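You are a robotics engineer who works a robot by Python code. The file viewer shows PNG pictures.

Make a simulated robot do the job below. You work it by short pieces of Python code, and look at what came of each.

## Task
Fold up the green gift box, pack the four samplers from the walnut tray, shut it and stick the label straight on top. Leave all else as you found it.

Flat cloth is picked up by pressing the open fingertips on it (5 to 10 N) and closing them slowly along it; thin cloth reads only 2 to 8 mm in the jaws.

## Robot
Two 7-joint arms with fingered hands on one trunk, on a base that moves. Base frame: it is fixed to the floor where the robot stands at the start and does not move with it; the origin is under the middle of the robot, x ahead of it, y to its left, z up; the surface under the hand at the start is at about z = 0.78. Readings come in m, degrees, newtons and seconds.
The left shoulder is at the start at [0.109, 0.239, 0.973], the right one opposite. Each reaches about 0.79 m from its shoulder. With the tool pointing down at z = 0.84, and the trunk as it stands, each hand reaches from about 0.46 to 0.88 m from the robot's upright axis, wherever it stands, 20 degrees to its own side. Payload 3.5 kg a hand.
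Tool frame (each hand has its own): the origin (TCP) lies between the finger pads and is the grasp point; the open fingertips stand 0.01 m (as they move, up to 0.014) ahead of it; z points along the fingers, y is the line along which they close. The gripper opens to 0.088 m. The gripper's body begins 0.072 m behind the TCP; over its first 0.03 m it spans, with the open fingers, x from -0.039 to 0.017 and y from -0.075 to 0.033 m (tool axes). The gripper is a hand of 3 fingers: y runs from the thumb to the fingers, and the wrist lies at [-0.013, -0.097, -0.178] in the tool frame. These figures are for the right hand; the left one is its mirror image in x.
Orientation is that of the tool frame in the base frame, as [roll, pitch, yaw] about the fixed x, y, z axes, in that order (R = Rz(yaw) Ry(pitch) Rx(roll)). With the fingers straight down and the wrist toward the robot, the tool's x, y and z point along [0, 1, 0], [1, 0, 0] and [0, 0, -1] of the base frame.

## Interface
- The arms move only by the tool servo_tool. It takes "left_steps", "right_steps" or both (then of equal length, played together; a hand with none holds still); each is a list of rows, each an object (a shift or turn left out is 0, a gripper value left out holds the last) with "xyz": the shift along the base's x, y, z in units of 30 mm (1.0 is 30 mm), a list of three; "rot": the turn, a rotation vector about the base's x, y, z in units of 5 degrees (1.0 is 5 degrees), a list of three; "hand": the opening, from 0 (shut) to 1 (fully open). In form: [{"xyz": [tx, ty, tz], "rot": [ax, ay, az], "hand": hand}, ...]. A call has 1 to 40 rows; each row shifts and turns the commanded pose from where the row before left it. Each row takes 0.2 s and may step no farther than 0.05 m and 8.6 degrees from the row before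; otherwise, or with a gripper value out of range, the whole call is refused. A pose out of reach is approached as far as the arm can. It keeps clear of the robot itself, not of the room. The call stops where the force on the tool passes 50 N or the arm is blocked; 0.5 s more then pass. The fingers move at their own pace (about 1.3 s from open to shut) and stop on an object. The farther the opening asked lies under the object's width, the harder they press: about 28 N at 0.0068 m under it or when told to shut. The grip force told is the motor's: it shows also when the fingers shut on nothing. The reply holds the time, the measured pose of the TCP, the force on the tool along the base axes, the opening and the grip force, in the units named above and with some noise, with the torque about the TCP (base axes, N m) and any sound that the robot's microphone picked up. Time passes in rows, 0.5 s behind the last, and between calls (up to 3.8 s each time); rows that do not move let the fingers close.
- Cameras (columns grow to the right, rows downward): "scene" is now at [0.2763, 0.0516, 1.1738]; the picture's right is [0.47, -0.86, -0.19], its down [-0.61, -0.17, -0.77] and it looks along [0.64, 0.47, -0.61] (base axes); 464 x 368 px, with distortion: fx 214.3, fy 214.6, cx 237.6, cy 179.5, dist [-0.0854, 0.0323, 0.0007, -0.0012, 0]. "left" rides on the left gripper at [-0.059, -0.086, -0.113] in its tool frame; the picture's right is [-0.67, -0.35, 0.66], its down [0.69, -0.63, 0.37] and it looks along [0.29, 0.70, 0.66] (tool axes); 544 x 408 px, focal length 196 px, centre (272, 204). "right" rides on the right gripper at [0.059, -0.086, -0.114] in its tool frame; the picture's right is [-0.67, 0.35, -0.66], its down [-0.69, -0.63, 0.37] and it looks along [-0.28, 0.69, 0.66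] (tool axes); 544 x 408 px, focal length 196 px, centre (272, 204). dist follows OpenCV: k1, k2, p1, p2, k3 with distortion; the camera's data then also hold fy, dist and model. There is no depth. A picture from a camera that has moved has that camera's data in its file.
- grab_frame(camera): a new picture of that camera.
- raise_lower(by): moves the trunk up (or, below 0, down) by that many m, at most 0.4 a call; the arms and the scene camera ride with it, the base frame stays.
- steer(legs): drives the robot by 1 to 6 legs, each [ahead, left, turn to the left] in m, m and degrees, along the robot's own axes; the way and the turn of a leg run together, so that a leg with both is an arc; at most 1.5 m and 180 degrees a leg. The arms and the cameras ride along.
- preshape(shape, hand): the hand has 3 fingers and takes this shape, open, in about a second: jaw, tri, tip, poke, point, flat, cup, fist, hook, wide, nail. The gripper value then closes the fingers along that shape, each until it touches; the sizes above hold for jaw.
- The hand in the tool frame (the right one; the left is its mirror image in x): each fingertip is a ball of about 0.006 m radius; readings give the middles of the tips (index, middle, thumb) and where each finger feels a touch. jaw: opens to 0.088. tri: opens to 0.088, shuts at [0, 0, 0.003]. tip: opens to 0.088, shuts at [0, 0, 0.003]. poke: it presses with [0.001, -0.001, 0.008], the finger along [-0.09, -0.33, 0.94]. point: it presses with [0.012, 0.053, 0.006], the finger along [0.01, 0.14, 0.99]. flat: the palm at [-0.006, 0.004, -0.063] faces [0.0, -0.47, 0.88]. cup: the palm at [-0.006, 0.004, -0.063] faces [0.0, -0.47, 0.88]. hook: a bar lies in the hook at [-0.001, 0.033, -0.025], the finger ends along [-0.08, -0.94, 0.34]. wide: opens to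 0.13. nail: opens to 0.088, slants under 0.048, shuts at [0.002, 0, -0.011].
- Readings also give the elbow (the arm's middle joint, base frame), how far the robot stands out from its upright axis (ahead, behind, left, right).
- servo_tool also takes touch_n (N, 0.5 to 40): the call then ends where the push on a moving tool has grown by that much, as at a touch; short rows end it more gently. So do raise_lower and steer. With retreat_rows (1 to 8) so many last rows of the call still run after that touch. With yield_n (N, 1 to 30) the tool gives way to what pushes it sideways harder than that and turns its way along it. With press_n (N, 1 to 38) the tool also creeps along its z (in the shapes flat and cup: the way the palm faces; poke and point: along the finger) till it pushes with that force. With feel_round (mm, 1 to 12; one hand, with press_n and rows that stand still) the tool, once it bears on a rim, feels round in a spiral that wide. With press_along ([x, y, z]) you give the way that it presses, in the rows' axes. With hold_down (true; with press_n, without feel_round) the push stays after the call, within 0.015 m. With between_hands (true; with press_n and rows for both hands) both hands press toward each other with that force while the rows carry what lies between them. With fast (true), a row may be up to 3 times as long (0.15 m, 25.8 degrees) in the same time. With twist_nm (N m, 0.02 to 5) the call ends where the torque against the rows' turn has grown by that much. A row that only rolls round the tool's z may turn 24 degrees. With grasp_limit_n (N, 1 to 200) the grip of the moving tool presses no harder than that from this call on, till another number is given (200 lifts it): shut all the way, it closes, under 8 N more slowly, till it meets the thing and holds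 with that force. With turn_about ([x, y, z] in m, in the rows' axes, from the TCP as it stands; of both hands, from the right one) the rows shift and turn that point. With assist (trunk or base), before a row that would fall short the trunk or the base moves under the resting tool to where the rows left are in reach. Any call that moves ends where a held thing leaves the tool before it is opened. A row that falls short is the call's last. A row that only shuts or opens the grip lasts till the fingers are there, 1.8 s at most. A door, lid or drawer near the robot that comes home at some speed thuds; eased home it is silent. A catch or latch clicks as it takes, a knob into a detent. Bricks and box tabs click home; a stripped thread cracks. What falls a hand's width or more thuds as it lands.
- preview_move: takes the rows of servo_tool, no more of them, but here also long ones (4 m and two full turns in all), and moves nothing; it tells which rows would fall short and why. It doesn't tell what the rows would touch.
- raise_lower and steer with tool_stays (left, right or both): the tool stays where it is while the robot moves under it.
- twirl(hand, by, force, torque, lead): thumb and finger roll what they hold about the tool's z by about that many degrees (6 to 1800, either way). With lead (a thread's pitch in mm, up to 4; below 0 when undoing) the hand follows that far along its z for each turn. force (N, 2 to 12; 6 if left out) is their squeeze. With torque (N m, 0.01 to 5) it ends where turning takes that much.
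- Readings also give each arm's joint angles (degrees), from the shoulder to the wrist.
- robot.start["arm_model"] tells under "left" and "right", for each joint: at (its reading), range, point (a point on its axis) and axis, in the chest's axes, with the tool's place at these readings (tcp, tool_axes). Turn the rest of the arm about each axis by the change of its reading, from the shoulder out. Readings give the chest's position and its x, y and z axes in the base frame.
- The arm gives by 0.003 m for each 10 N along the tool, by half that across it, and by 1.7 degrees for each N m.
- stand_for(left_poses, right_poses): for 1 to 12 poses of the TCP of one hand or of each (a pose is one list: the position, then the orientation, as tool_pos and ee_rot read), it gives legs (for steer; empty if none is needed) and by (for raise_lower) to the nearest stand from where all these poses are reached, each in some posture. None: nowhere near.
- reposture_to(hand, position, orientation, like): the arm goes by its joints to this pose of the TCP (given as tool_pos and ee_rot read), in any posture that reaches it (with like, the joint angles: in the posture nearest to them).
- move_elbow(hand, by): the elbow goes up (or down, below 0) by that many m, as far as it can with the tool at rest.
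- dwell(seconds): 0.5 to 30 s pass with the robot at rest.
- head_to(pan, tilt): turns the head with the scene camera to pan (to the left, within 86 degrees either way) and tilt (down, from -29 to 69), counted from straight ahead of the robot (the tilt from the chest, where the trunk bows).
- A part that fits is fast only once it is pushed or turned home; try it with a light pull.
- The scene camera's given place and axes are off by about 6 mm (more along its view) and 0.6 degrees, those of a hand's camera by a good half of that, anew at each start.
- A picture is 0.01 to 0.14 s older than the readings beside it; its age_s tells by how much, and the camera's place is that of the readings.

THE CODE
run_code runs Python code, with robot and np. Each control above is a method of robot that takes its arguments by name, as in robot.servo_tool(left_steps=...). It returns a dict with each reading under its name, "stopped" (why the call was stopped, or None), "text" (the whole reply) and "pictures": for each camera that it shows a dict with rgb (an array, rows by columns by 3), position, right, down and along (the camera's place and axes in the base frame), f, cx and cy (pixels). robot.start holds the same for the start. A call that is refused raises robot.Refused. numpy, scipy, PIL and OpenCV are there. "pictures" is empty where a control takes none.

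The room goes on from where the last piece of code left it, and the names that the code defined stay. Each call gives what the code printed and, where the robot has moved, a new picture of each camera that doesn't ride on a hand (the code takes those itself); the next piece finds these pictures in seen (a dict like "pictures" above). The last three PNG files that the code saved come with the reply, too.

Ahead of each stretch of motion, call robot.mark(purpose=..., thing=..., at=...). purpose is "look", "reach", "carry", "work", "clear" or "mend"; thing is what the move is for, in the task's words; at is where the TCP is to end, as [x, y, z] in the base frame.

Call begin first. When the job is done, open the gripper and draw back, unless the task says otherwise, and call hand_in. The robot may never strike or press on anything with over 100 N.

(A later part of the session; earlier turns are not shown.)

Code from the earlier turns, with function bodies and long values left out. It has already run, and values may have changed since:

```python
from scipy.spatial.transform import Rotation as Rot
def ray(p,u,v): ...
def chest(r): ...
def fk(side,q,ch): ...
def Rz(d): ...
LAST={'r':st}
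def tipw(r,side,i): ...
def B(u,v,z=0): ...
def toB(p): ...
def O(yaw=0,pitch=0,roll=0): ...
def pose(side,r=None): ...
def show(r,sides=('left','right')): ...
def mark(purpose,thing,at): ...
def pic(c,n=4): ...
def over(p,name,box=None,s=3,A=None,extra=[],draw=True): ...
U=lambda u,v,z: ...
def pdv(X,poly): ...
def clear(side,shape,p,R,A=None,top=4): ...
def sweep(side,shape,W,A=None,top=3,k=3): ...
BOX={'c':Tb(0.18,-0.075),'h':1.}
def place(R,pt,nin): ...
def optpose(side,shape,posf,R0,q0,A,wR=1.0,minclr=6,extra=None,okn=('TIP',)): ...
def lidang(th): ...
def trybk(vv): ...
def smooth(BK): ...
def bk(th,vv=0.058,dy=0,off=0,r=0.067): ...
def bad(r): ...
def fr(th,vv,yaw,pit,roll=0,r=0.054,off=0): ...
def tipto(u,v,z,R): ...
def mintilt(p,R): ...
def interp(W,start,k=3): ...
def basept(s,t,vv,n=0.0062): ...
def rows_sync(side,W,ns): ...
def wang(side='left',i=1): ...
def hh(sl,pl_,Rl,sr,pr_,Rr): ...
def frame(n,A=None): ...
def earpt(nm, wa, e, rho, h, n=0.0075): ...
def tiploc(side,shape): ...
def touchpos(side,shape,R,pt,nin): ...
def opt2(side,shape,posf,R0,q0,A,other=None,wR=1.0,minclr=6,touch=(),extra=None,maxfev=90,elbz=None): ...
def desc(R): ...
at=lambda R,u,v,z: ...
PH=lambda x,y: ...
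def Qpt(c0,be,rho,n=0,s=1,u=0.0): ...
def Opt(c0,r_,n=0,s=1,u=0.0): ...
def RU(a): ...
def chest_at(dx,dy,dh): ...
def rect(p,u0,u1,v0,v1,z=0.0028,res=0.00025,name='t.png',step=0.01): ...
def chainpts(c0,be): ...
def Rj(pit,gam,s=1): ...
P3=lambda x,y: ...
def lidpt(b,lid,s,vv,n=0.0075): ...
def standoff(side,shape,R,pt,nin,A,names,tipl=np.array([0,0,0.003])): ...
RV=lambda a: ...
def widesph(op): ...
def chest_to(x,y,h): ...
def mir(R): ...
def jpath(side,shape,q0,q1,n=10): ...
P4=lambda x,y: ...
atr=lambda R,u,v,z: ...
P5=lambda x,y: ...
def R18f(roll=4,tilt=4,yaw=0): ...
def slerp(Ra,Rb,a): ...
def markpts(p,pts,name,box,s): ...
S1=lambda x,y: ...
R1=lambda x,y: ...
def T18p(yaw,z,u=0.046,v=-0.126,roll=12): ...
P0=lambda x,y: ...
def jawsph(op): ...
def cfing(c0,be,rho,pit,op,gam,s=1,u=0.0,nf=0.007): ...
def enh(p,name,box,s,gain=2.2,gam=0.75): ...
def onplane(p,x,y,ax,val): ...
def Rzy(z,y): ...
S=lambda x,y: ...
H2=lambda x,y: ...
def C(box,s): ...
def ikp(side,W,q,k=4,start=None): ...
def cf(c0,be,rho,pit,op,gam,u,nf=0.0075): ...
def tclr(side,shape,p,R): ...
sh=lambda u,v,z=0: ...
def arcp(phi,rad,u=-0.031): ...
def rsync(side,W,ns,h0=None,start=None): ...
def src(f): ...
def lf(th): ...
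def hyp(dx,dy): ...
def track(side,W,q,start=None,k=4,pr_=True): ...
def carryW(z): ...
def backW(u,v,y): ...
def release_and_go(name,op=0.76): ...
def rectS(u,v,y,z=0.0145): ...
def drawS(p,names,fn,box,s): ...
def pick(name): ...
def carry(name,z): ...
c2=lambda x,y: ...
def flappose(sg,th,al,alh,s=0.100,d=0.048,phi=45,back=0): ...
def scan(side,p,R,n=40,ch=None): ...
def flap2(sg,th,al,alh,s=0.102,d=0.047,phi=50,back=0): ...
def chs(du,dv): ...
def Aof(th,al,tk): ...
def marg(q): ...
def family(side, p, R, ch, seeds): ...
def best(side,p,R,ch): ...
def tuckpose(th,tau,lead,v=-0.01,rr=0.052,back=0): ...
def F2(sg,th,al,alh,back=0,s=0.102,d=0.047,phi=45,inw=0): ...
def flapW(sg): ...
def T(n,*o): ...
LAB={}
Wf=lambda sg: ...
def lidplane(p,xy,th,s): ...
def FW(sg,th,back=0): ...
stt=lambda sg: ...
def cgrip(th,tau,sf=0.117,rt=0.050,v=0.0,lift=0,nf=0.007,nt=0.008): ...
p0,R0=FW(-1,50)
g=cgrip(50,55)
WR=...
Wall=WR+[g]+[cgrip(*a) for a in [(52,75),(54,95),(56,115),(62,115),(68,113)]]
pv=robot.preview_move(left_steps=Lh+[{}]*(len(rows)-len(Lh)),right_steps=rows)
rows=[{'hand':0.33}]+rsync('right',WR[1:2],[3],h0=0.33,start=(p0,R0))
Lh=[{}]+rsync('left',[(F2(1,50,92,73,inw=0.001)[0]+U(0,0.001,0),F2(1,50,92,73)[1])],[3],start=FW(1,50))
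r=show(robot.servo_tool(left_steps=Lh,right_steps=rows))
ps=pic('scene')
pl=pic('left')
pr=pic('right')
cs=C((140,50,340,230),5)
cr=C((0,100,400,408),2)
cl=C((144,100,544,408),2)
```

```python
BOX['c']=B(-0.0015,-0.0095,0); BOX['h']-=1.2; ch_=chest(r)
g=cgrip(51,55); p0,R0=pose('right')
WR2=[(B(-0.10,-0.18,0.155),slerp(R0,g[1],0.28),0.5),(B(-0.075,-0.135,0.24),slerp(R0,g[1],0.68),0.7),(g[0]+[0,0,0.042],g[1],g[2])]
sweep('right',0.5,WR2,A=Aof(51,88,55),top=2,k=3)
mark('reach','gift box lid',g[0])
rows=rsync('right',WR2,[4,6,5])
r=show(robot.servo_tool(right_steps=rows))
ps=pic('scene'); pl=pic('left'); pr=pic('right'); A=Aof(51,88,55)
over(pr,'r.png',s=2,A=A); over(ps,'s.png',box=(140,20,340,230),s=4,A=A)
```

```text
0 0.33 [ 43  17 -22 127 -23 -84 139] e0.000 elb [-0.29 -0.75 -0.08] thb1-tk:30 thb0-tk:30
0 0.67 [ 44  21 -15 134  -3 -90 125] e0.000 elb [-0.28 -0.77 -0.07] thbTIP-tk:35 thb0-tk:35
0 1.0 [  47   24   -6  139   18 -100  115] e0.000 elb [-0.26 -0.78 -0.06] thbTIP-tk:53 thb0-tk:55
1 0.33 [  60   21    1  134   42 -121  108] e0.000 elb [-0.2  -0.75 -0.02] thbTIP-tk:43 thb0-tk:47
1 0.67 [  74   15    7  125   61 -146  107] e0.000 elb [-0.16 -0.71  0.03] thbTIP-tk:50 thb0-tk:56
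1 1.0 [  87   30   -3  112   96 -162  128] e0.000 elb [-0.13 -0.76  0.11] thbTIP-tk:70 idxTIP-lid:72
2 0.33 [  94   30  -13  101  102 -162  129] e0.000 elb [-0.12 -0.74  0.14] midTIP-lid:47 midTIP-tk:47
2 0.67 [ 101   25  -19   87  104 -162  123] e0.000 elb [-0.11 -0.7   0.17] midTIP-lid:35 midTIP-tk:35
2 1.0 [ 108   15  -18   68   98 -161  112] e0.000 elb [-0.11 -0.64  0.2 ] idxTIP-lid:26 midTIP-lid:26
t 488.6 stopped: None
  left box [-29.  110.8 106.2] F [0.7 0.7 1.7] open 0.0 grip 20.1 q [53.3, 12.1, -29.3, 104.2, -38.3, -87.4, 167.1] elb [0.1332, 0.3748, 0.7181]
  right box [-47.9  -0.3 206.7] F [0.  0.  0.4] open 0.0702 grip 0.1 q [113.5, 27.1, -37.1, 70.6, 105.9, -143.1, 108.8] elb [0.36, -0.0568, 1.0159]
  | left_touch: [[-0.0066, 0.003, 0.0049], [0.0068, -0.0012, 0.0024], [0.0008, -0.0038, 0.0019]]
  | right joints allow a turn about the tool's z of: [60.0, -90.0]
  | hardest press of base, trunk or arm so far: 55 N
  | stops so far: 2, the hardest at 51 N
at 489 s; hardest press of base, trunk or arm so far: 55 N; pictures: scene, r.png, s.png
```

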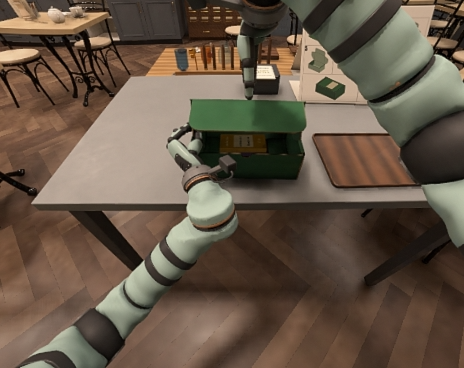

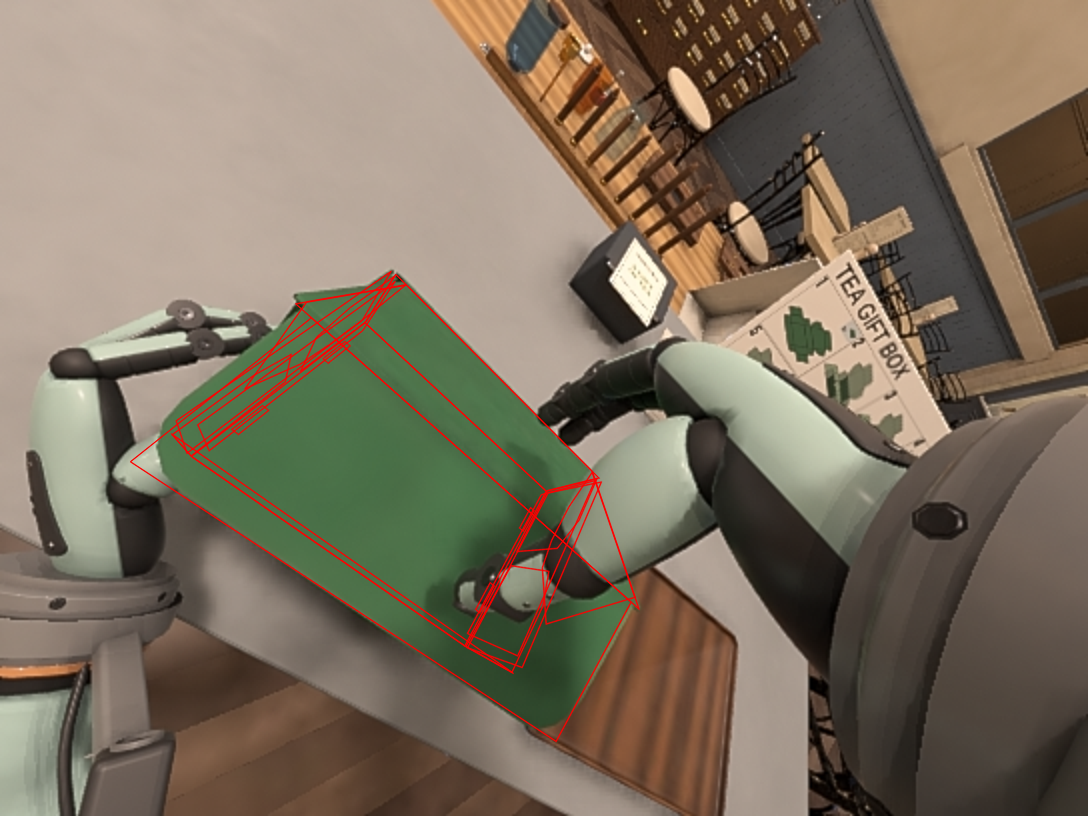

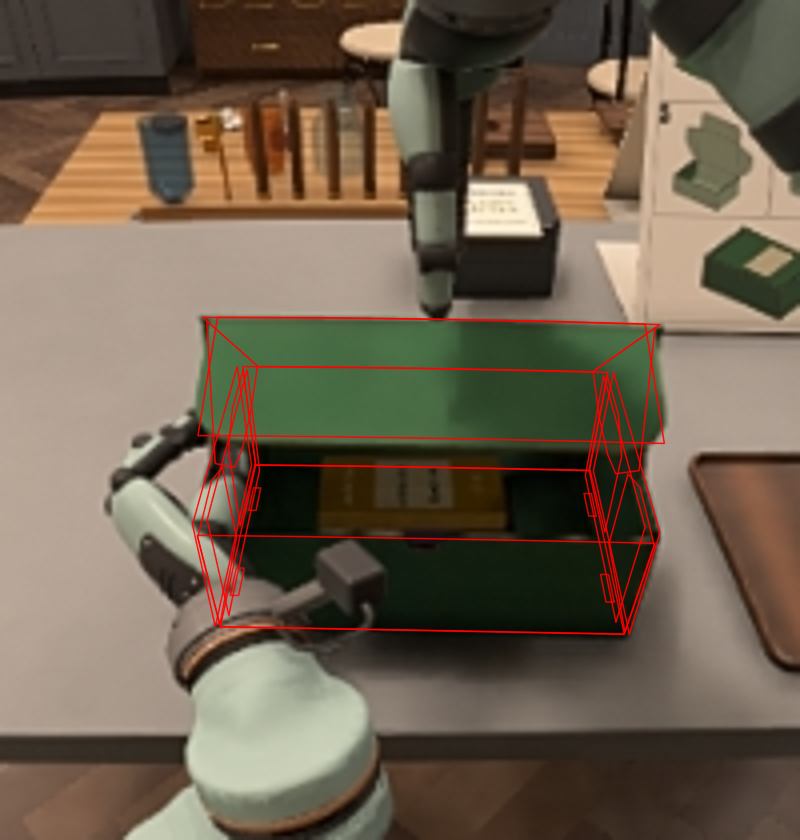

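```python
g=cgrip(52,57)
rows=rsync('right',[(g[0]+[0,0,0.01],g[1],g[2]),g],[2,2])
r=show(robot.servo_tool(right_steps=rows,grasp_limit_n=14))
print(r['right_fingertips'])
pr=pic('right'); over(pr,'r.png',s=2,A=Aof(52,88,57))
pL,RL=pose('left'); RLe=O(-40,12)
WL=[(pL-0.048*RL[:,2]+U(0,0.010,0.006),RL,0.35),(B(-0.105,0.185,0.135),slerp(RL,RLe,0.2),0.3),(B(-0.10,0.24,0.175),slerp(RL,RLe,0.55),0.1)]
ch_=chest(r); sweep('left',0.35,WL,A=Aof(52,88,57),top=2,k=3)
```

```text
t 489.8 stopped: None
  left box [-29.  111.  105.9] F [-0.9  1.6 -0.7] open 0.0 grip 20.5 q [53.3, 12.1, -29.3, 104.1, -38.4, -87.4, 167.2] elb [0.1332, 0.3748, 0.7181]
  right box [-50.1  -0.6 163.6] F [-0.  -0.7  3. ] open 0.0703 grip 0.1 q [106.6, 28.0, -37.7, 78.8, 99.6, -138.5, 108.4] elb [0.3625, -0.0737, 0.9795]
  | left_touch: [[-0.0058, 0.0019, 0.0044], [0.0074, -0.0006, 0.0015], [0.0002, -0.0027, 0.0029]]
  | right_touch: [[0.0047, 0.038, 0.0069], [-0.009, 0.0399, 0.0085], [-0.0004, -0.039, 0.0079]]
  | right joints allow a turn about the tool's z of: [70.0, -100.0]
  | hardest press of base, trunk or arm so far: 55 N
  | stops so far: 2, the hardest at 51 N
[[0.0047, 0.041, 0.0041], [-0.0094, 0.0405, 0.0032], [-0.0004, -0.0417, 0.0025]]
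0 0.33 [ 51  13 -29 108 -38 -88 166] e0.000 elb [-0.25 -0.21 -0.07] thbTIP-dl:6 thb0-dl:7
0 0.67 [ 49  14 -30 112 -38 -89 165] e0.000 elb [-0.26 -0.2  -0.08] thbTIP-dl:6 thb0-dl:11
0 1.0 [ 46  14 -30 116 -38 -90 164] e0.000 elb [-0.27 -0.19 -0.08] thbTIP-il:17 thb0-il:18
1 0.33 [ 44  22 -29 123 -29 -86 155] e0.000 elb [-0.27 -0.15 -0.08] thbTIP-ol:26 thbTIP-f:28
1 0.67 [ 42  30 -26 130 -20 -83 147] e0.000 elb [-0.28 -0.11 -0.06] thbTIP-ol:44 thbTIP-f:46
1 1.0 [ 41  39 -21 135  -9 -80 141] e0.000 elb [-0.28 -0.06 -0.04] thbTIP-tk:65 thbTIP-ol:66
2 0.33 [ 41  55 -16 137   8 -71 132] e0.000 elb [-0.29 -0.    0.02] thbTIP-tk:83 thb0-tk:85
2 0.67 [ 41  73 -11 134  22 -56 124] e0.000 elb [-0.3   0.05  0.1 ] thbTIP-tk:105 thb0-tk:108
2 1.0 [ 43  92 -13 128  34 -37 111] e0.000 elb [-0.32  0.07  0.19] thbTIP-tk:128 thb0-tk:132
at 490 s; hardest press of base, trunk or arm so far: 55 N; pictures: scene, r.png
```

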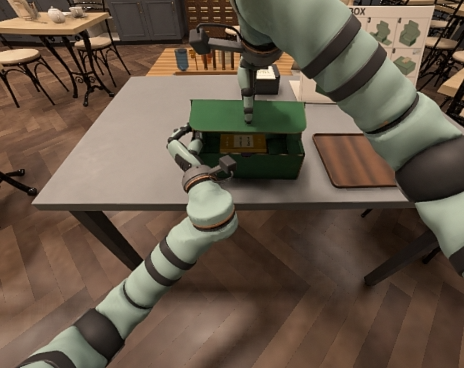

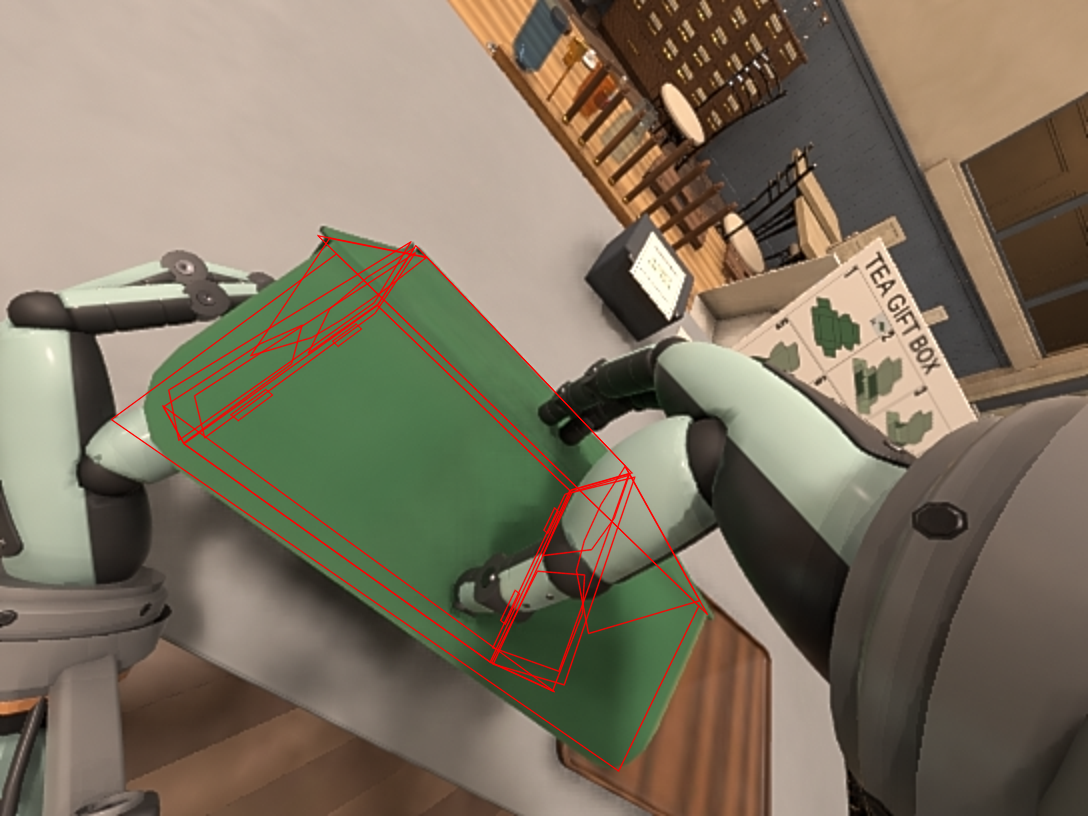

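```python
WL=[(pL-0.048*RL[:,2]+U(0,0.009,0.006),RL,0.35),(B(-0.105,0.18,0.135),slerp(RL,RLe,0.2),0.3),(B(-0.09,0.225,0.165),slerp(RL,RLe,0.5),0.1)]
mark('clear','gift box dust flap',WL[-1][0])
rows=[{'hand':0.35}]+rsync('left',WL,[3,4,5],h0=0.35)
r=show(robot.servo_tool(left_steps=rows))
ps=pic('scene'); pl=pic('left'); pr=pic('right'); A=Aof(52,88,57)
over(pl,'l.png',s=2,A=A); over(ps,'s.png',box=(140,20,340,230),s=4,A=A)
```

```text
t 494.7 stopped: None
  left box [-87.4 227.4 165.5] F [-0.4 -0.3  0.7] open 0.0097 grip 0.0 q [44.4, 77.3, -11.5, 129.6, 32.3, -48.7, 110.1] elb [0.0211, 0.6238, 0.9054]
  right box [-48.7   0.8 162.9] F [ 0.9 -0.3  1.8] open 0.0681 grip 0.1 q [106.1, 27.8, -37.7, 78.7, 99.2, -138.2, 108.0] elb [0.3625, -0.0737, 0.9795]
  | right_touch: [[0.0054, 0.0373, 0.0082], [-0.0093, 0.0384, 0.0091], -]
  | left joints allow a turn about the tool's z of: [310.0, -60.0]
  | hardest press of base, trunk or arm so far: 55 N
  | stops so far: 2, the hardest at 51 N
at 495 s; hardest press of base, trunk or arm so far: 55 N; pictures: scene, l.png, s.png
```

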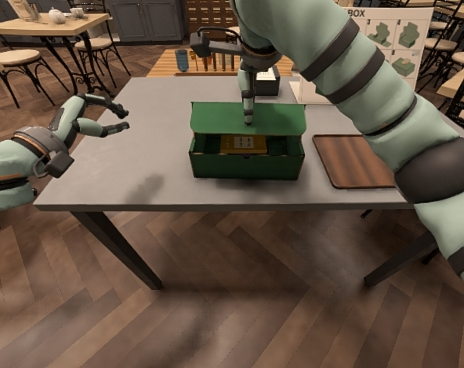

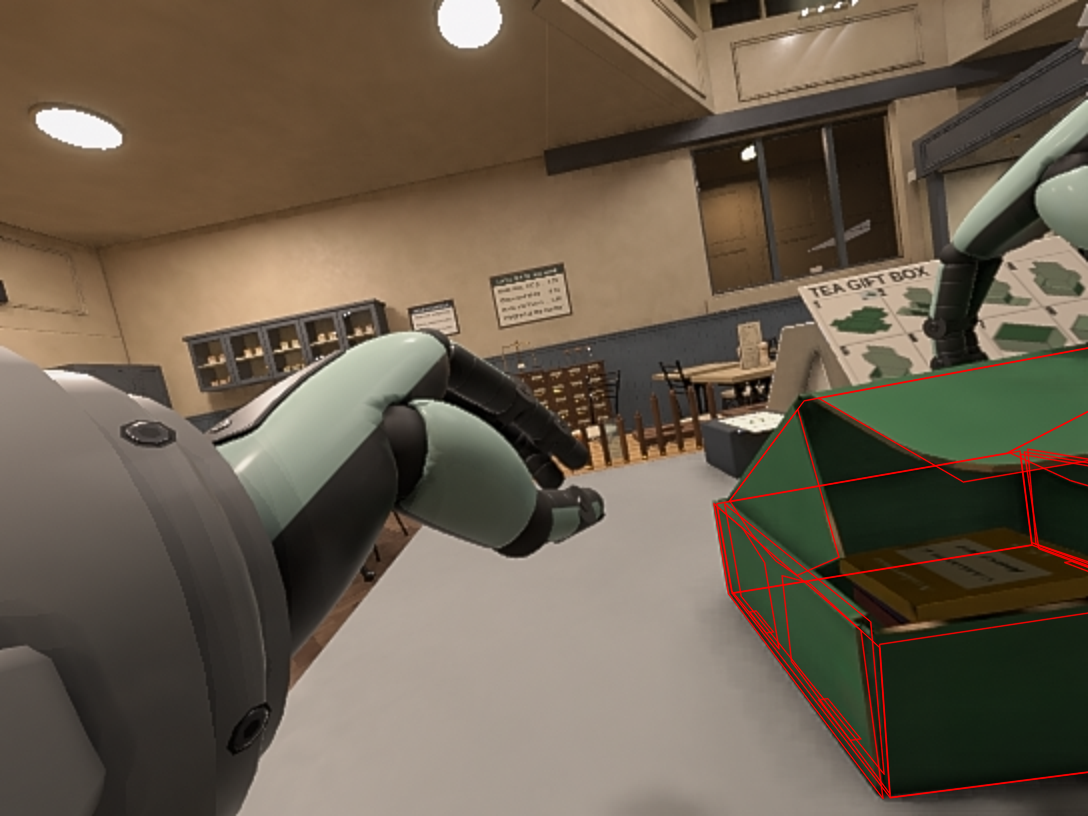

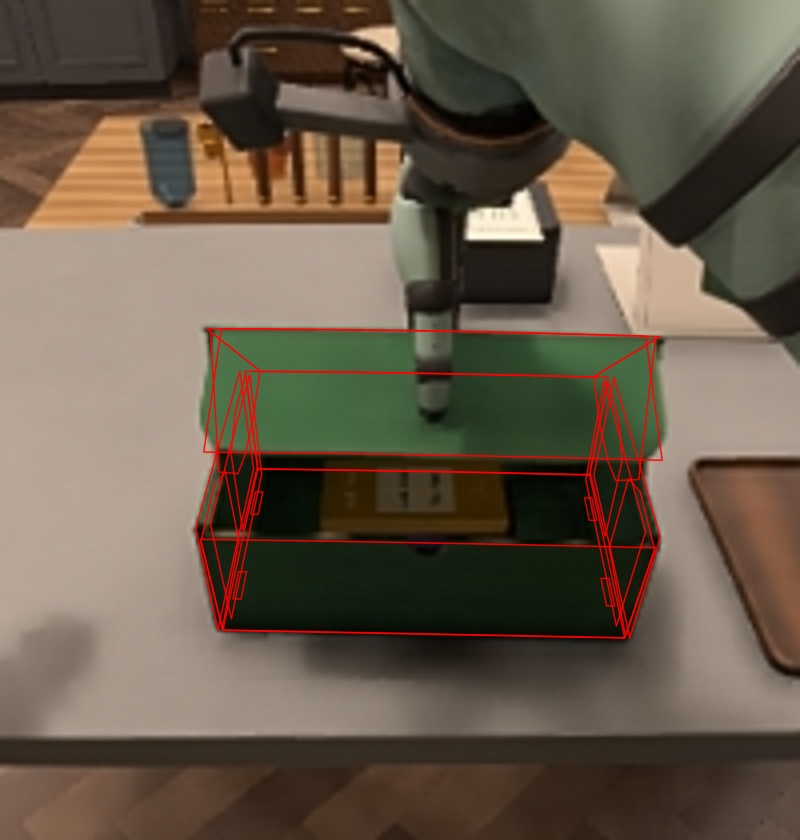

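```python
CG=[cgrip(52.5,76),cgrip(53,96),cgrip(54,116)]
mark('work','gift box tuck flap',CG[-1][0])
rows=rsync('right',CG,[3,3,3],h0=g[2],start=g[:2])+[{}]
r=show(robot.servo_tool(right_steps=rows),('right',)); print(r['right_fingertips'],CG[-1][2]*88)
ps=pic('scene'); pl=pic('left'); pr=pic('right'); A=Aof(54,88,114)
over(pl,'l.png',box=(300,130,544,408),s=3,A=A); over(pr,'r.png',s=2,A=A)
```

```text
t 497.2 stopped: None
  right box [-37.8   0.9 139.3] F [0.2 0.6 2.4] open 0.0462 grip 4.2 q [92.1, 33.4, -48.6, 107.1, 48.2, -117.5, 107.3] elb [0.36, -0.1172, 0.9088]
  | right_touch: [[0.0041, 0.0256, 0.0054], [-0.0089, 0.026, 0.004], [-0.0001, -0.0254, 0.006]]
  | right joints allow a turn about the tool's z of: [80.0, -310.0]
  | hardest press of base, trunk or arm so far: 55 N
  | stops so far: 2, the hardest at 51 N
[[0.0051, 0.0303, 0.0023], [-0.0092, 0.03, 0.0035], [0.0002, -0.0279, 0.0023]] 46.20038724705037
at 497 s; hardest press of base, trunk or arm so far: 55 N; pictures: scene, l.png, r.png
```

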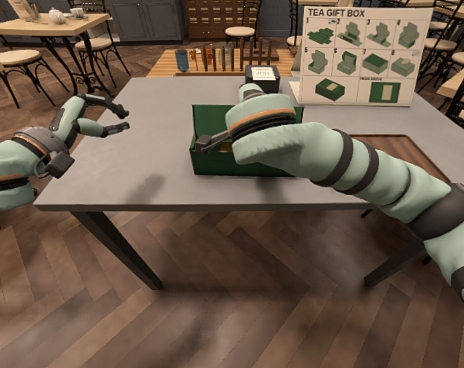

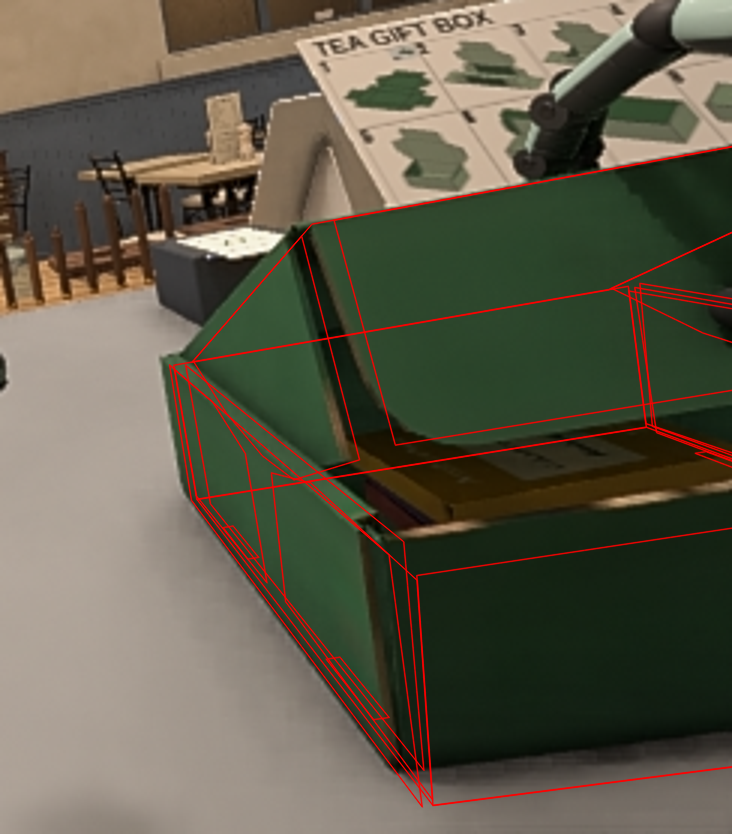

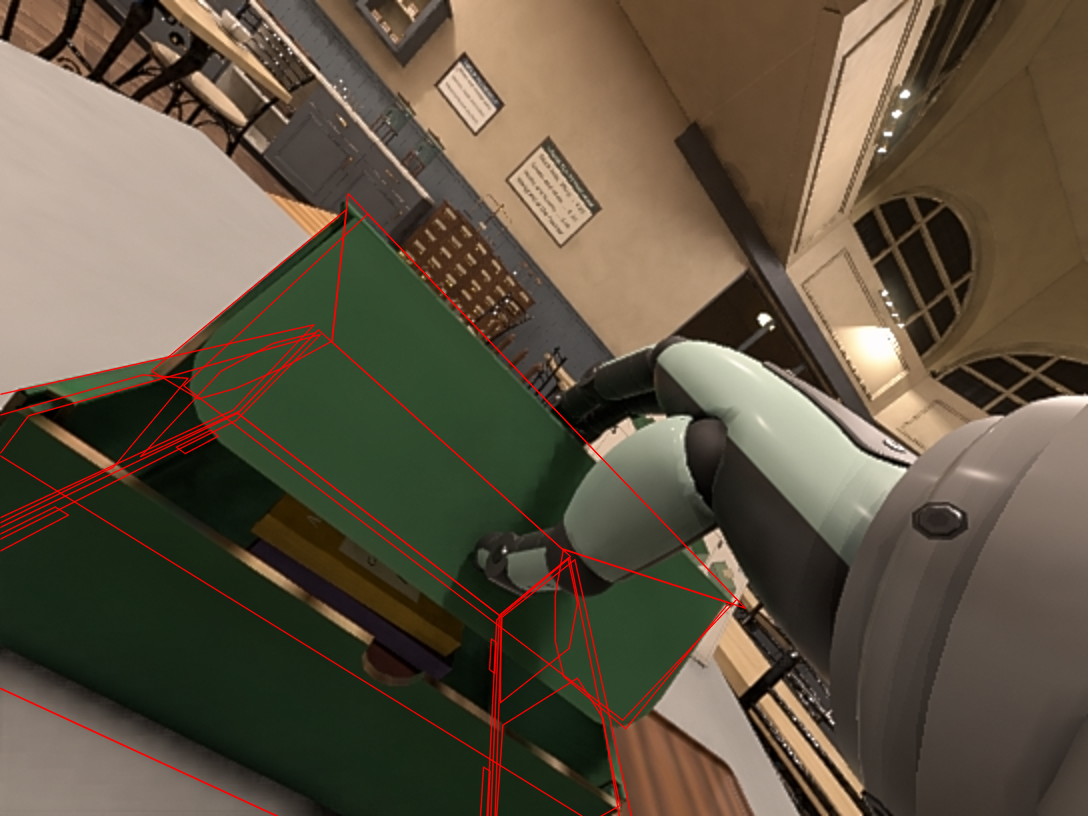

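```python
cl=C((300,130,544,408),3)
T('FLtop',(pl,*cl(388,540)),(pr,*c2(28,412)))
T('creaseL',(pl,*cl(297,228)),(pr,*c2(348,207)))
print('foot',onplane(pl,*cl(402,772),2,0.0),onplane(pl,*cl(730,728),2,0.0),onplane(pl,*cl(186,495),2,0.0),onplane(pr,*c2(0,648),2,0.0),onplane(pr,*c2(310,808),2,0))
print('fronttop',onplane(pr,*c2(200,520),2,0.078),onplane(pr,*c2(560,768),2,0.078),onplane(pl,*cl(700,492),2,0.078))
# tuck edge as the line common to both cameras' planes
def edge_line(obs):
    A_=[];b=[]
    for p,xy in obs:
        d=Rz(BOX['h']).T@ray(p,*xy); o=toB(p['position']); n=np.array([d[2],-d[0]]); n/=np.linalg.norm(n); A_.append(n); b.append(n@o[[0,2]])
    return np.round(np.linalg.lstsq(np.array(A_),np.array(b),rcond=None)[0]*1000,1)
print('tuck edge u,z',edge_line([(pl,cl(500,443)),(pl,cl(720,408)),(pr,c2(230,447)),(pr,c2(450,612))]))
print('front edge u,z',edge_line([(pl,cl(460,527)),(pl,cl(720,488)),(pr,c2(100,458)),(pr,c2(330,612))]))
for i in range(3): print(np.round(toB(tipw(r,'right',i))*1000,1))
```

```text
FLtop [-71.1 115.8  78.9] [[0.4, 0.5], [0.8, -0.6]]
creaseL [-33.9 108.1 164.8] [[0.1, 0.8], [1.0, -0.8]]
foot [-66.5 117.9   0. ] [-66.3  22.5   0. ] [ 86.7 120.3   0. ] [-68.9  86.   -0. ] [-71.1 -26.8   0. ]
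fronttop [-69.3  71.5  78. ] [-72.2 -81.4  78. ] [-69.3  29.1  78. ]
tuck edge u,z [-68.1 101. ]
front edge u,z [-75.6  83.4]
[-11.6   6.3 154.5]
[-11.   -8.  153.4]
[-59.5   0.8 121.6]
at 497 s; hardest press of base, trunk or arm so far: 55 N; pictures: none, as the robot has not moved
```

```python
BOX['c']=B(0.0095,0,0); BOX['h']-=0.7
p0,R0=pose('right'); Hh=B(0.079,0,0.079)
def rotH(p,R,a):
    Q=Rot.from_rotvec(-np.radians(a)*U(0,1,0)).as_matrix(); return Hh+Q@(p-Hh),Q@R
W=[rotH(p0,R0,a)+(h,) for a,h in ((3,0.5),(8,0.5),(13,0.5))]
print([np.round(toB(w[0])*1000) for w in W]); print(clear('right',0.5,*W[-1][:2],Aof(68,88,107),top=8))
mark('work','gift box lid',W[-1][0])
rows=rsync('right',W,[2,2,2],h0=0.525)
r=show(robot.servo_tool(right_steps=rows),('right',))
ps=pic('scene'); pl=pic('left'); pr=pic('right'); A=Aof(68,88,107)
enh(pl,'l.png',(300,130,544,408),3,gain=1.8,gam=0.75); enh(pr,'r.png',(0,0,544,408),2,gain=1.8,gam=0.75)
```

```text
[array([-50.,   0., 133.]), array([-54.,   0., 121.]), array([-58.,   0., 109.])]
idxTIP-lid:-5 midTIP-lid:-5 idx0-lid:-1 mid0-lid:-1 thbTIP-tk:4 thbTIP-f:5 mid1-lid:5 idx1-lid:5
t 498.9 stopped: None
  right box [-58.2   0.4 110.2] F [-2.2 -1.2  1.9] open 0.0448 grip 5.2 q [87.1, 35.0, -58.5, 112.6, 27.7, -113.9, 114.2] elb [0.3519, -0.1343, 0.8848]
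  | right_touch: [[0.0048, 0.0252, 0.0052], [-0.0089, 0.0251, 0.0057], [-0.0011, -0.0253, 0.0058]]
  | right joints allow a turn about the tool's z of: [80.0, -90.0]
  | hardest press of base, trunk or arm so far: 55 N
  | stops so far: 2, the hardest at 51 N
at 499 s; hardest press of base, trunk or arm so far: 55 N; pictures: scene, l.png, r.png
```

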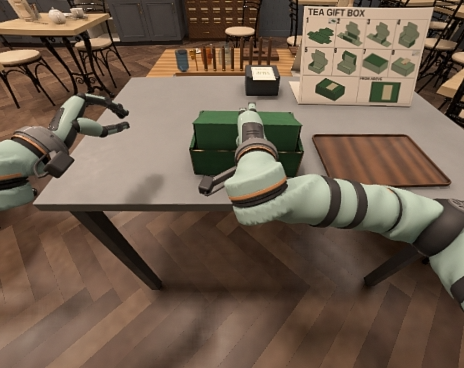

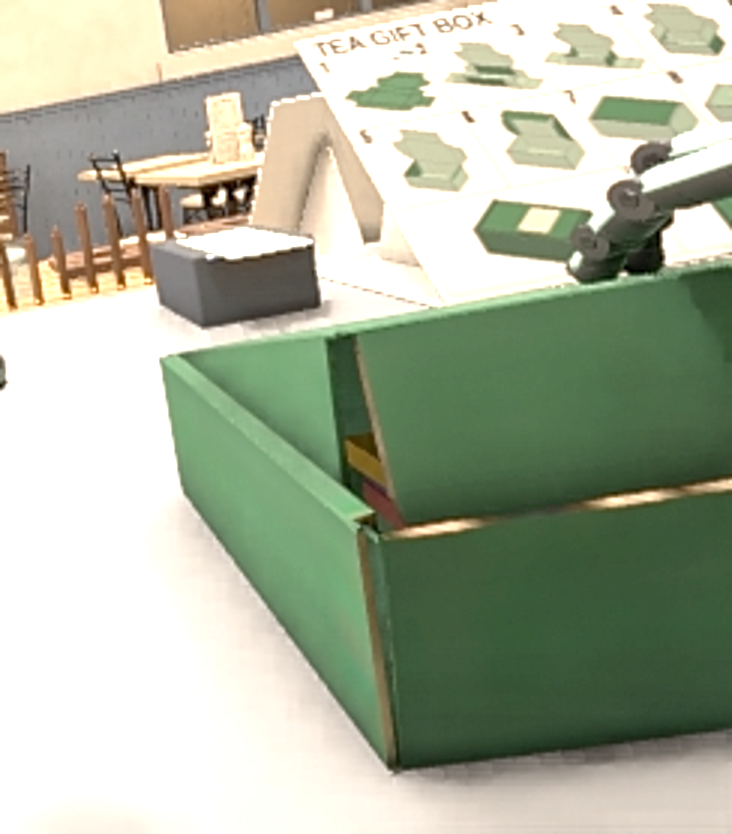

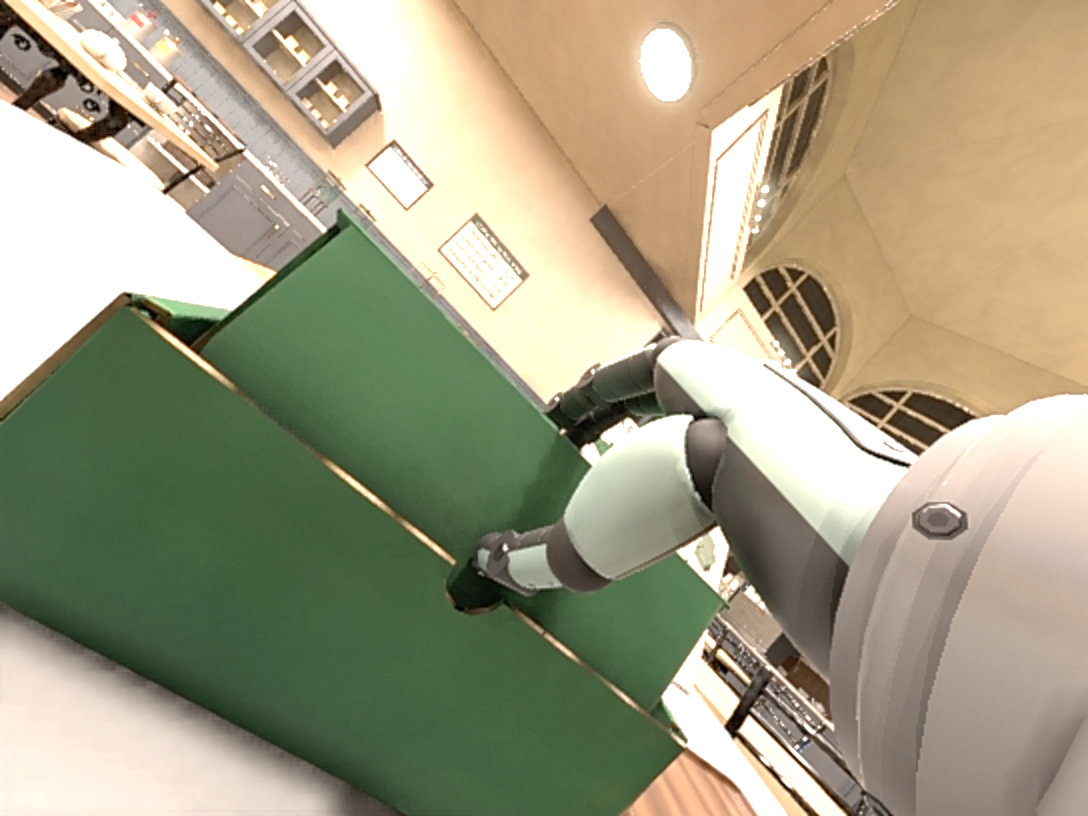

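```python
ft=(tipw(r,'right',0)+tipw(r,'right',1))/2; print(np.round(toB(ft)*1000,1),np.round(toB(tipw(r,'right',2))*1000,1),desc(pose('right')[1]))
def byfinger(tip,pit,op):
    R=O(0,pit); return tip-R@[-0.002,op*0.044+0.0065,0.003],R,op
W=[byfinger(rotH(ft,np.eye(3),a)[0],pit,op) for a,pit,op in ((1,38,0.53),(3,27,0.62),(7,22,0.8),(18,22,0.8))]
for w,th in zip(W,(68.5,70.5,74.5,85.5)): print(np.round(toB(w[0])*1000),clear('right',w[2],w[0],w[1],Aof(th,88,100 if th<75 else 93),top=8))
```

```text
[-35.9  -1.4 129.7] [-75.   -0.2  87.8] z[ 0.74  0.01 -0.67] y[0.67 0.01 0.74]
[-62.   1. 112.] idxTIP-lid:-4 midTIP-lid:-4 mid0-lid:-0 idx0-lid:-0 thbTIP-f:7 mid1-lid:7 idx1-lid:8 thbTIP-tk:8
[-70.   1. 111.] idxTIP-lid:-4 midTIP-lid:-4 mid0-lid:0 idx0-lid:0 mid1-lid:9 idx1-lid:10 idx0-tk:15 thbTIP-f:15
[-81.   1. 102.] idxTIP-lid:-4 midTIP-lid:-4 mid0-lid:0 idx0-lid:1 mid1-lid:9 idx1-lid:10 idx0-tk:16 mid0-tk:16
[-86.   1.  79.] idxTIP-lid:-4 midTIP-lid:-4 mid0-lid:1 idx0-lid:1 mid1-lid:11 idx1-lid:12 idx0-tk:17 mid0-tk:17
at 499 s; hardest press of base, trunk or arm so far: 55 N; pictures: none, as the robot has not moved
```

```python
mark('work','gift box lid',W[-1][0]-[0,0,0.005])
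rows=rsync('right',W,[2,2,2,4],h0=0.5)
r=show(robot.servo_tool(right_steps=rows),('right',))
if r['stopped'] is None and r['right_force'][2]<9:
    r=show(robot.servo_tool(right_steps=[sh(0,0,-0.0025)]*6,touch_n=7),('right',))
print([np.round(toB(tipw(r,'right',i))*1000,1) for i in range(3)])
ps=pic('scene'); pl=pic('left'); pr=pic('right')
enh(pl,'l.png',(300,130,544,408),3,gain=1.8,gam=0.75); enh(pr,'r.png',(0,0,544,408),2,gain=1.8,gam=0.75)
```

```text
t 501.4 stopped: None
  right box [-85.7   0.4  77.6] F [1.4 0.1 2.4] open 0.0718 grip 0.1 q [84.5, 28.2, -44.3, 110.0, 58.4, -130.2, 112.4] elb [0.3458, -0.1086, 0.8626]
  | right_touch: [[0.0046, 0.0399, 0.0064], [-0.0104, 0.0441, 0.0103], -]
  | right joints allow a turn about the tool's z of: [60.0, -320.0]
  | hardest press of base, trunk or arm so far: 55 N
  | stops so far: 2, the hardest at 51 N
t 503.3 stopped: stopped in row 6 (right hand): the force on the tool changed by as much as was asked; the commanded pose now lies on the row's line, as far along as the tool got
  right box [-86.4  -1.8  70. ] F [-0.3 -0.9  3.6] open 0.0711 grip 0.1 q [83.8, 28.9, -45.8, 110.3, 56.8, -128.7, 112.7] elb [0.3446, -0.1178, 0.8621]
  | right_touch: [[0.0049, 0.0384, 0.0073], [-0.008, 0.0429, 0.0099], -]
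  | right joints allow a turn about the tool's z of: [60.0, -320.0]
  | hardest press of base, trunk or arm so far: 55 N
  | stops so far: 2, the hardest at 51 N
  | stopped in row 6 (right hand): the force on the tool changed by as much as was asked; the commanded pose now lies on the row's line, as far along as the tool got
[array([-47.3,   3.6,  82.8]), array([-46.6, -10.7,  83.2]), array([-124.2,   -2.5,   51.2])]
at 503 s; hardest press of base, trunk or arm so far: 55 N; pictures: scene, l.png, r.png
```

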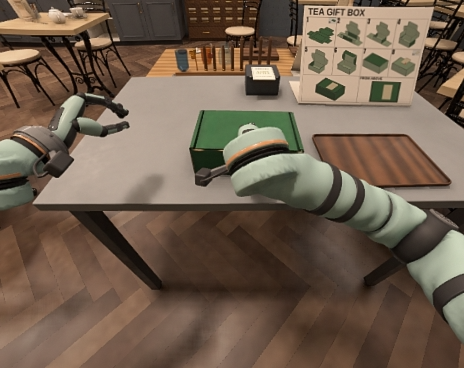

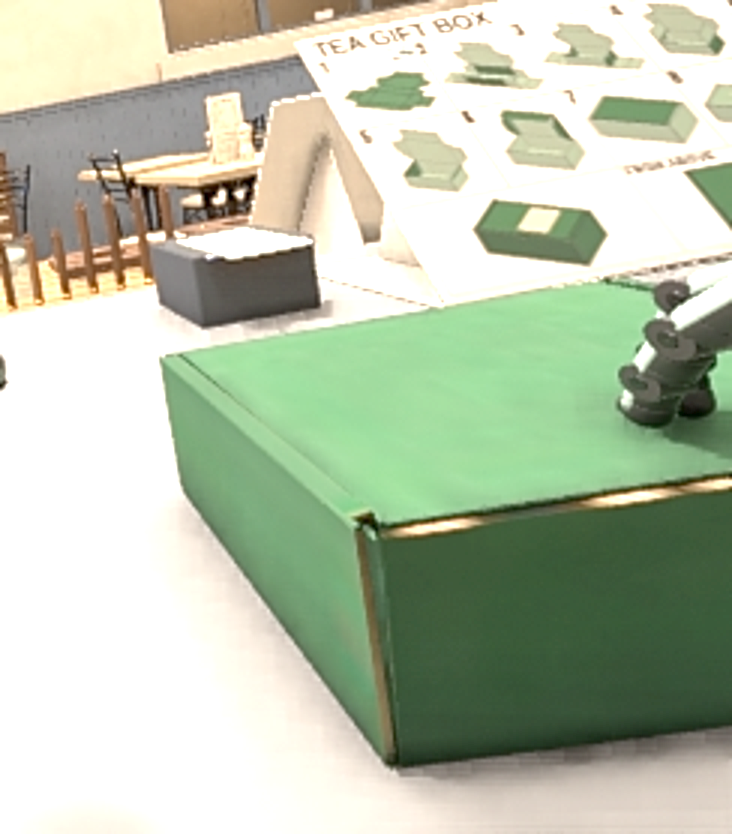

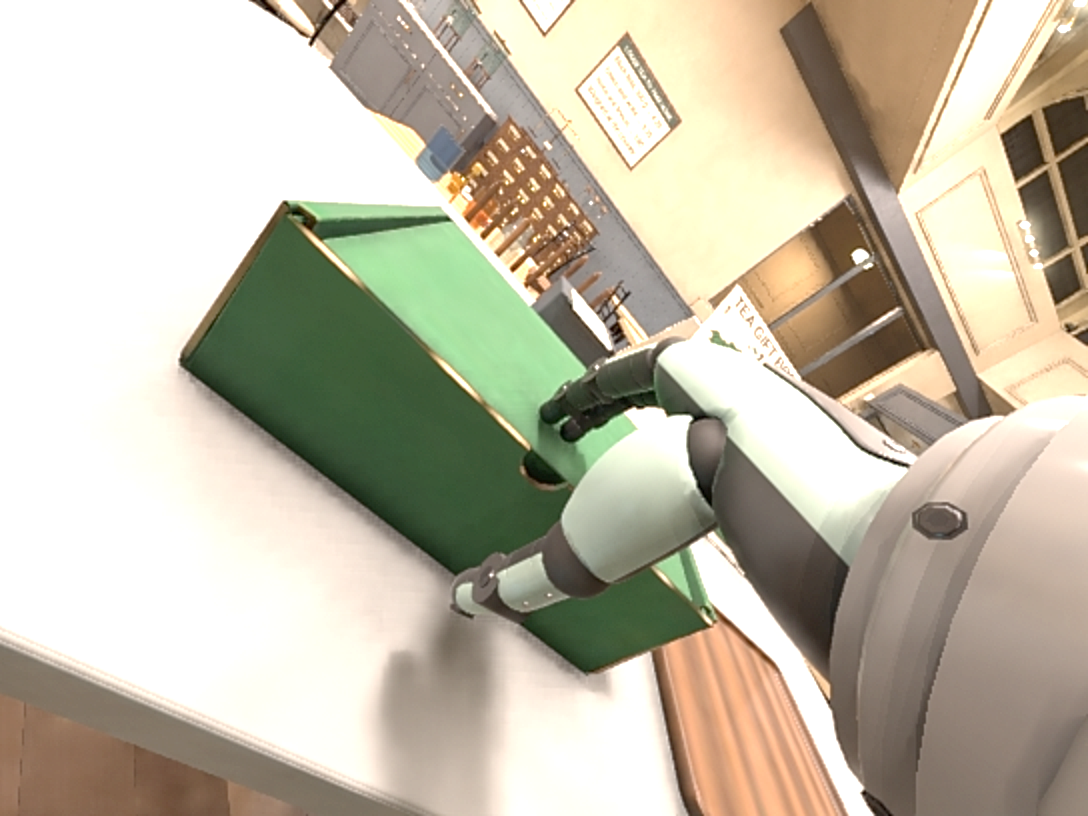

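```python
p,R=pose('right'); mark('clear','gift box lid',p+[0,0,0.06])
r=show(robot.servo_tool(right_steps=[sh(0,0,0.004),sh(0,0,0.008),sh(0,0,0.018),sh(0,0,0.03)]),('right',))
ps=pic('scene'); pl=pic('left'); pr=pic('right')
enh(pl,'l.png',(300,130,544,408),3,gain=1.8,gam=0.75); enh(pr,'r.png',(0,0,544,408),2,gain=1.8,gam=0.75)
```

```text
t 504.6 stopped: None
  right box [-84.8  -0.5 128.1] F [-0.1 -0.2 -0.2] open 0.0711 grip 0.0 q [89.4, 26.9, -39.3, 108.6, 66.8, -138.0, 113.5] elb [0.3514, -0.0984, 0.8898]
  | right joints allow a turn about the tool's z of: [20.0, -180.0]
  | hardest press of base, trunk or arm so far: 55 N
  | stops so far: 2, the hardest at 51 N
at 505 s; hardest press of base, trunk or arm so far: 55 N; pictures: scene, l.png, r.png
```

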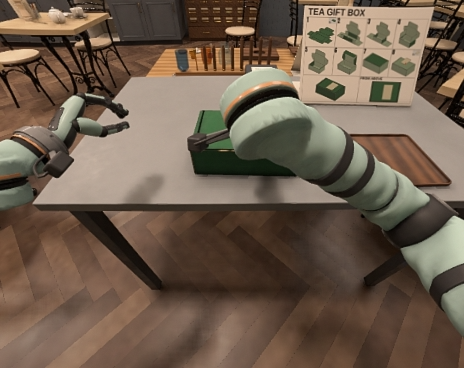

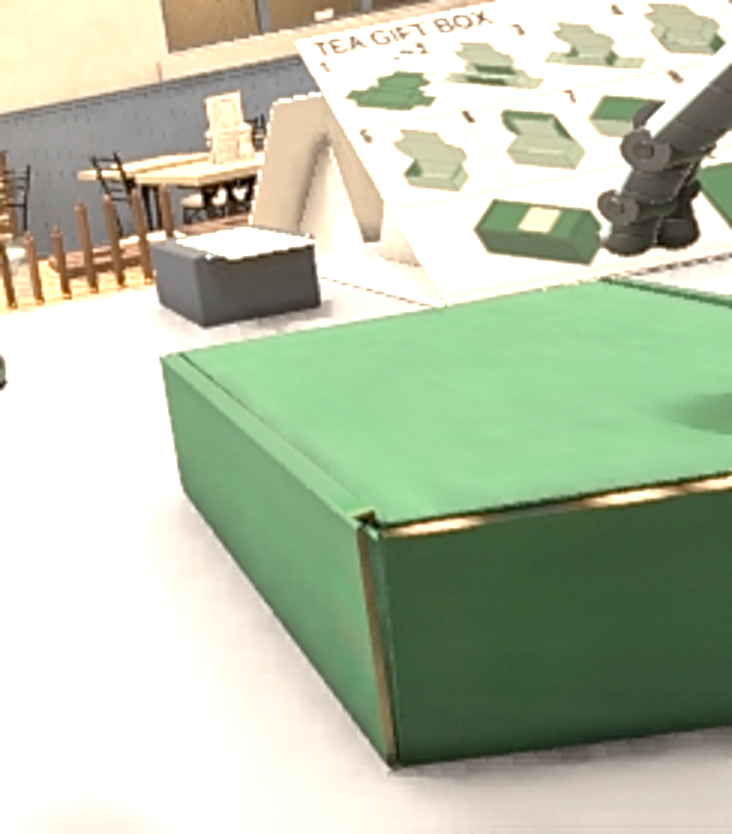

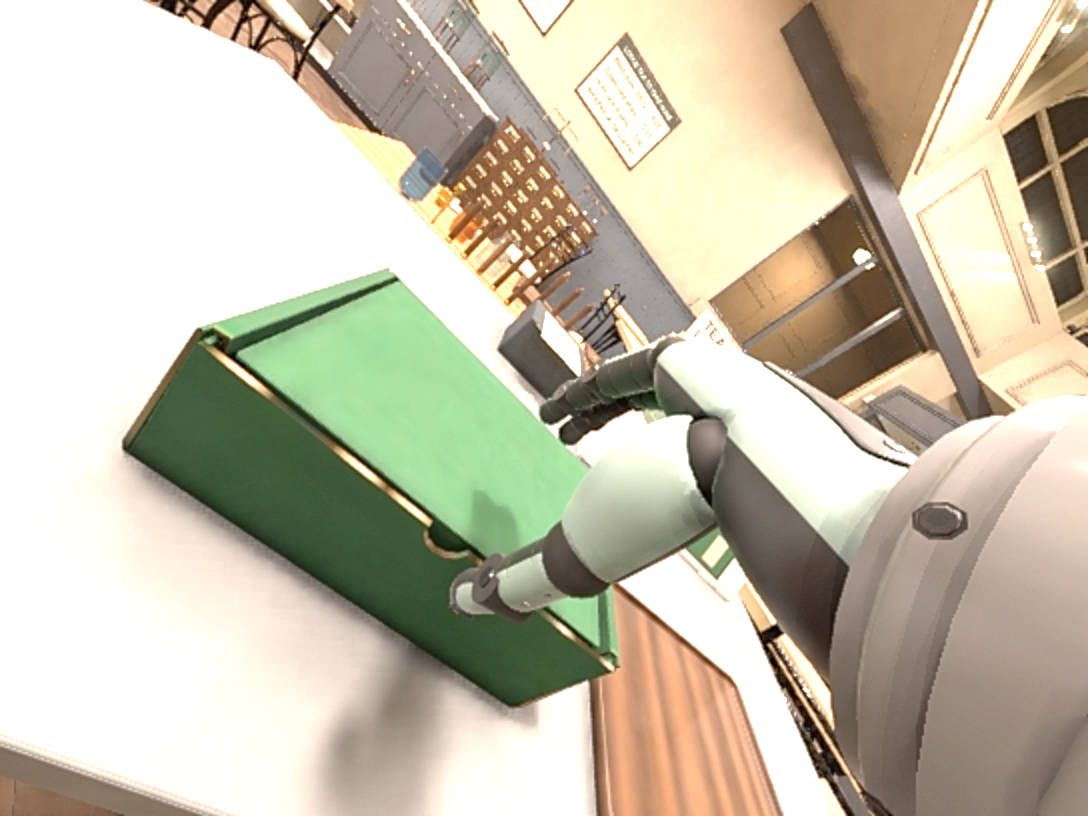

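```python
r=LAST['r']; c0=chest(r); rb=np.array(r['robot x, y, heading']); print('robot',toB(np.r_[rb[:2],0.781]),rb[2]-BOX['h'])
for k,v in LAB.items(): print(k,np.round(toB(v)*1000,1))
def FLIP(psi,yaw=0):
    t=np.radians(psi); return Rz(yaw)@Rzy((np.cos(t),0,-np.sin(t)),(-np.sin(t),0,-np.cos(t)))
SEED2=[[90,50,-30,60,80,-60,-70],[90,40,-60,60,120,-60,-100],[100,30,-20,50,150,-60,-100],[80,50,-30,100,100,-100,-60],[100,50,-80,60,40,-60,-40],[60,70,-20,110,100,-80,-70]]
def fam2(side,p,R,ch):
    F=family(side,p,R,ch,SEED2); F.sort(key=lambda q:q[2]); 
    for q in F[::max(1,len(F)//5)]: print('      ',np.round(q).astype(int),np.round(toB(fk(side,q,ch)[2][3])*1000))
for du in (0.17,0.21):
    ch=(c0[0]+Rz(rb[2])@[du,0,0],c0[1]); print('== du',du)
    for nm,p,R in (('pick',B(0.312,-0.06,0.0745),FLIP(5,2)),('lift',B(0.325,-0.06,0.13),FLIP(28,2)),('place',B(-0.045,-0.02,0.10),FLIP(25))):
        print(nm); fam2('right',p,R,ch)
```

```text
robot [-0.7074 -0.0111  0.    ] 1.799999999999999
FL [297.2 -22.1  74.7]
FR [303.6 -98.1  72.6]
BL [415.8 -15.5  74.4]
BR [419.6 -92.9  74.9]
dFL [333.4   0.3  71.8]
dFR [ 339.2 -116.8   71.6]
dBL [440.3   5.1  73. ]
dBR [ 444.7 -112.8   72.9]
footL [334.5  -0.7   0.4]
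footR [ 339.6 -117.5    0.2]
barL [324.7  -8.2  73.2]
barR [ 333.4 -109.2   71.6]
== du 0.17
pick
       [ 133   21 -144   49  120  -31 -111] [-100. -169.  287.]
       [ 120   30 -103   50   87  -52 -104] [ -84. -221.  241.]
       [ 102   27  -58   50   61  -72 -111] [ -83. -230.  164.]
       [  92   12  -14   49   30  -82 -128] [-100. -184.  105.]
       [  93   -5   27   49   -4  -78 -148] [-123. -117.   98.]
       [ 106  -16   68   50  -36  -65 -168] [-140.  -66.  137.]
lift
place
       [ 166   37 -122  125  112  -57  -53] [-206. -219.  453.]
       [ 155   43 -110  125  111  -72  -47] [-167. -250.  417.]
       [143  46 -98 126 112 -87 -42] [-135. -271.  373.]
       [ 131   46  -85  126  114 -103  -37] [-111. -283.  324.]
       [ 120   44  -73  126  117 -119  -31] [ -94. -286.  273.]
       [ 110   40  -63  125  123 -135  -23] [ -85. -281.  224.]
       [ 103   36  -56  125  131 -152  -13] [ -83. -271.  185.]
== du 0.21
pick
       [ 140   25 -145   67  100  -29  -89] [ -73. -179.  328.]
       [ 126   36 -112   68   83  -52  -88] [ -51. -244.  279.]
       [107  38 -76  68  69 -73 -94] [ -43. -272.  199.]
       [  91   28  -41   68   52  -89 -106] [ -53. -251.  114.]
       [  83   10  -10   67   29  -95 -124] [ -77. -187.   59.]
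       [  84   -8   19   67    4  -90 -145] [-105. -113.   54.]
lift
place
       [ 164   39 -114  131  112  -65  -43] [-160. -227.  449.]
       [ 152   43 -103  132  113  -80  -37] [-120. -251.  409.]
       [140  44 -91 132 115 -96 -31] [ -88. -266.  362.]
       [ 128   43  -79  132  119 -112  -25] [ -64. -272.  312.]
       [ 118   41  -69  132  125 -128  -17] [ -50. -270.  262.]
       [ 110   37  -61  131  133 -145   -8] [ -43. -264.  219.]
       [ 105   34  -56  131  143 -161    4] [ -42. -256.  190.]
at 505 s; hardest press of base, trunk or arm so far: 55 N; pictures: none, as the robot has not moved
```

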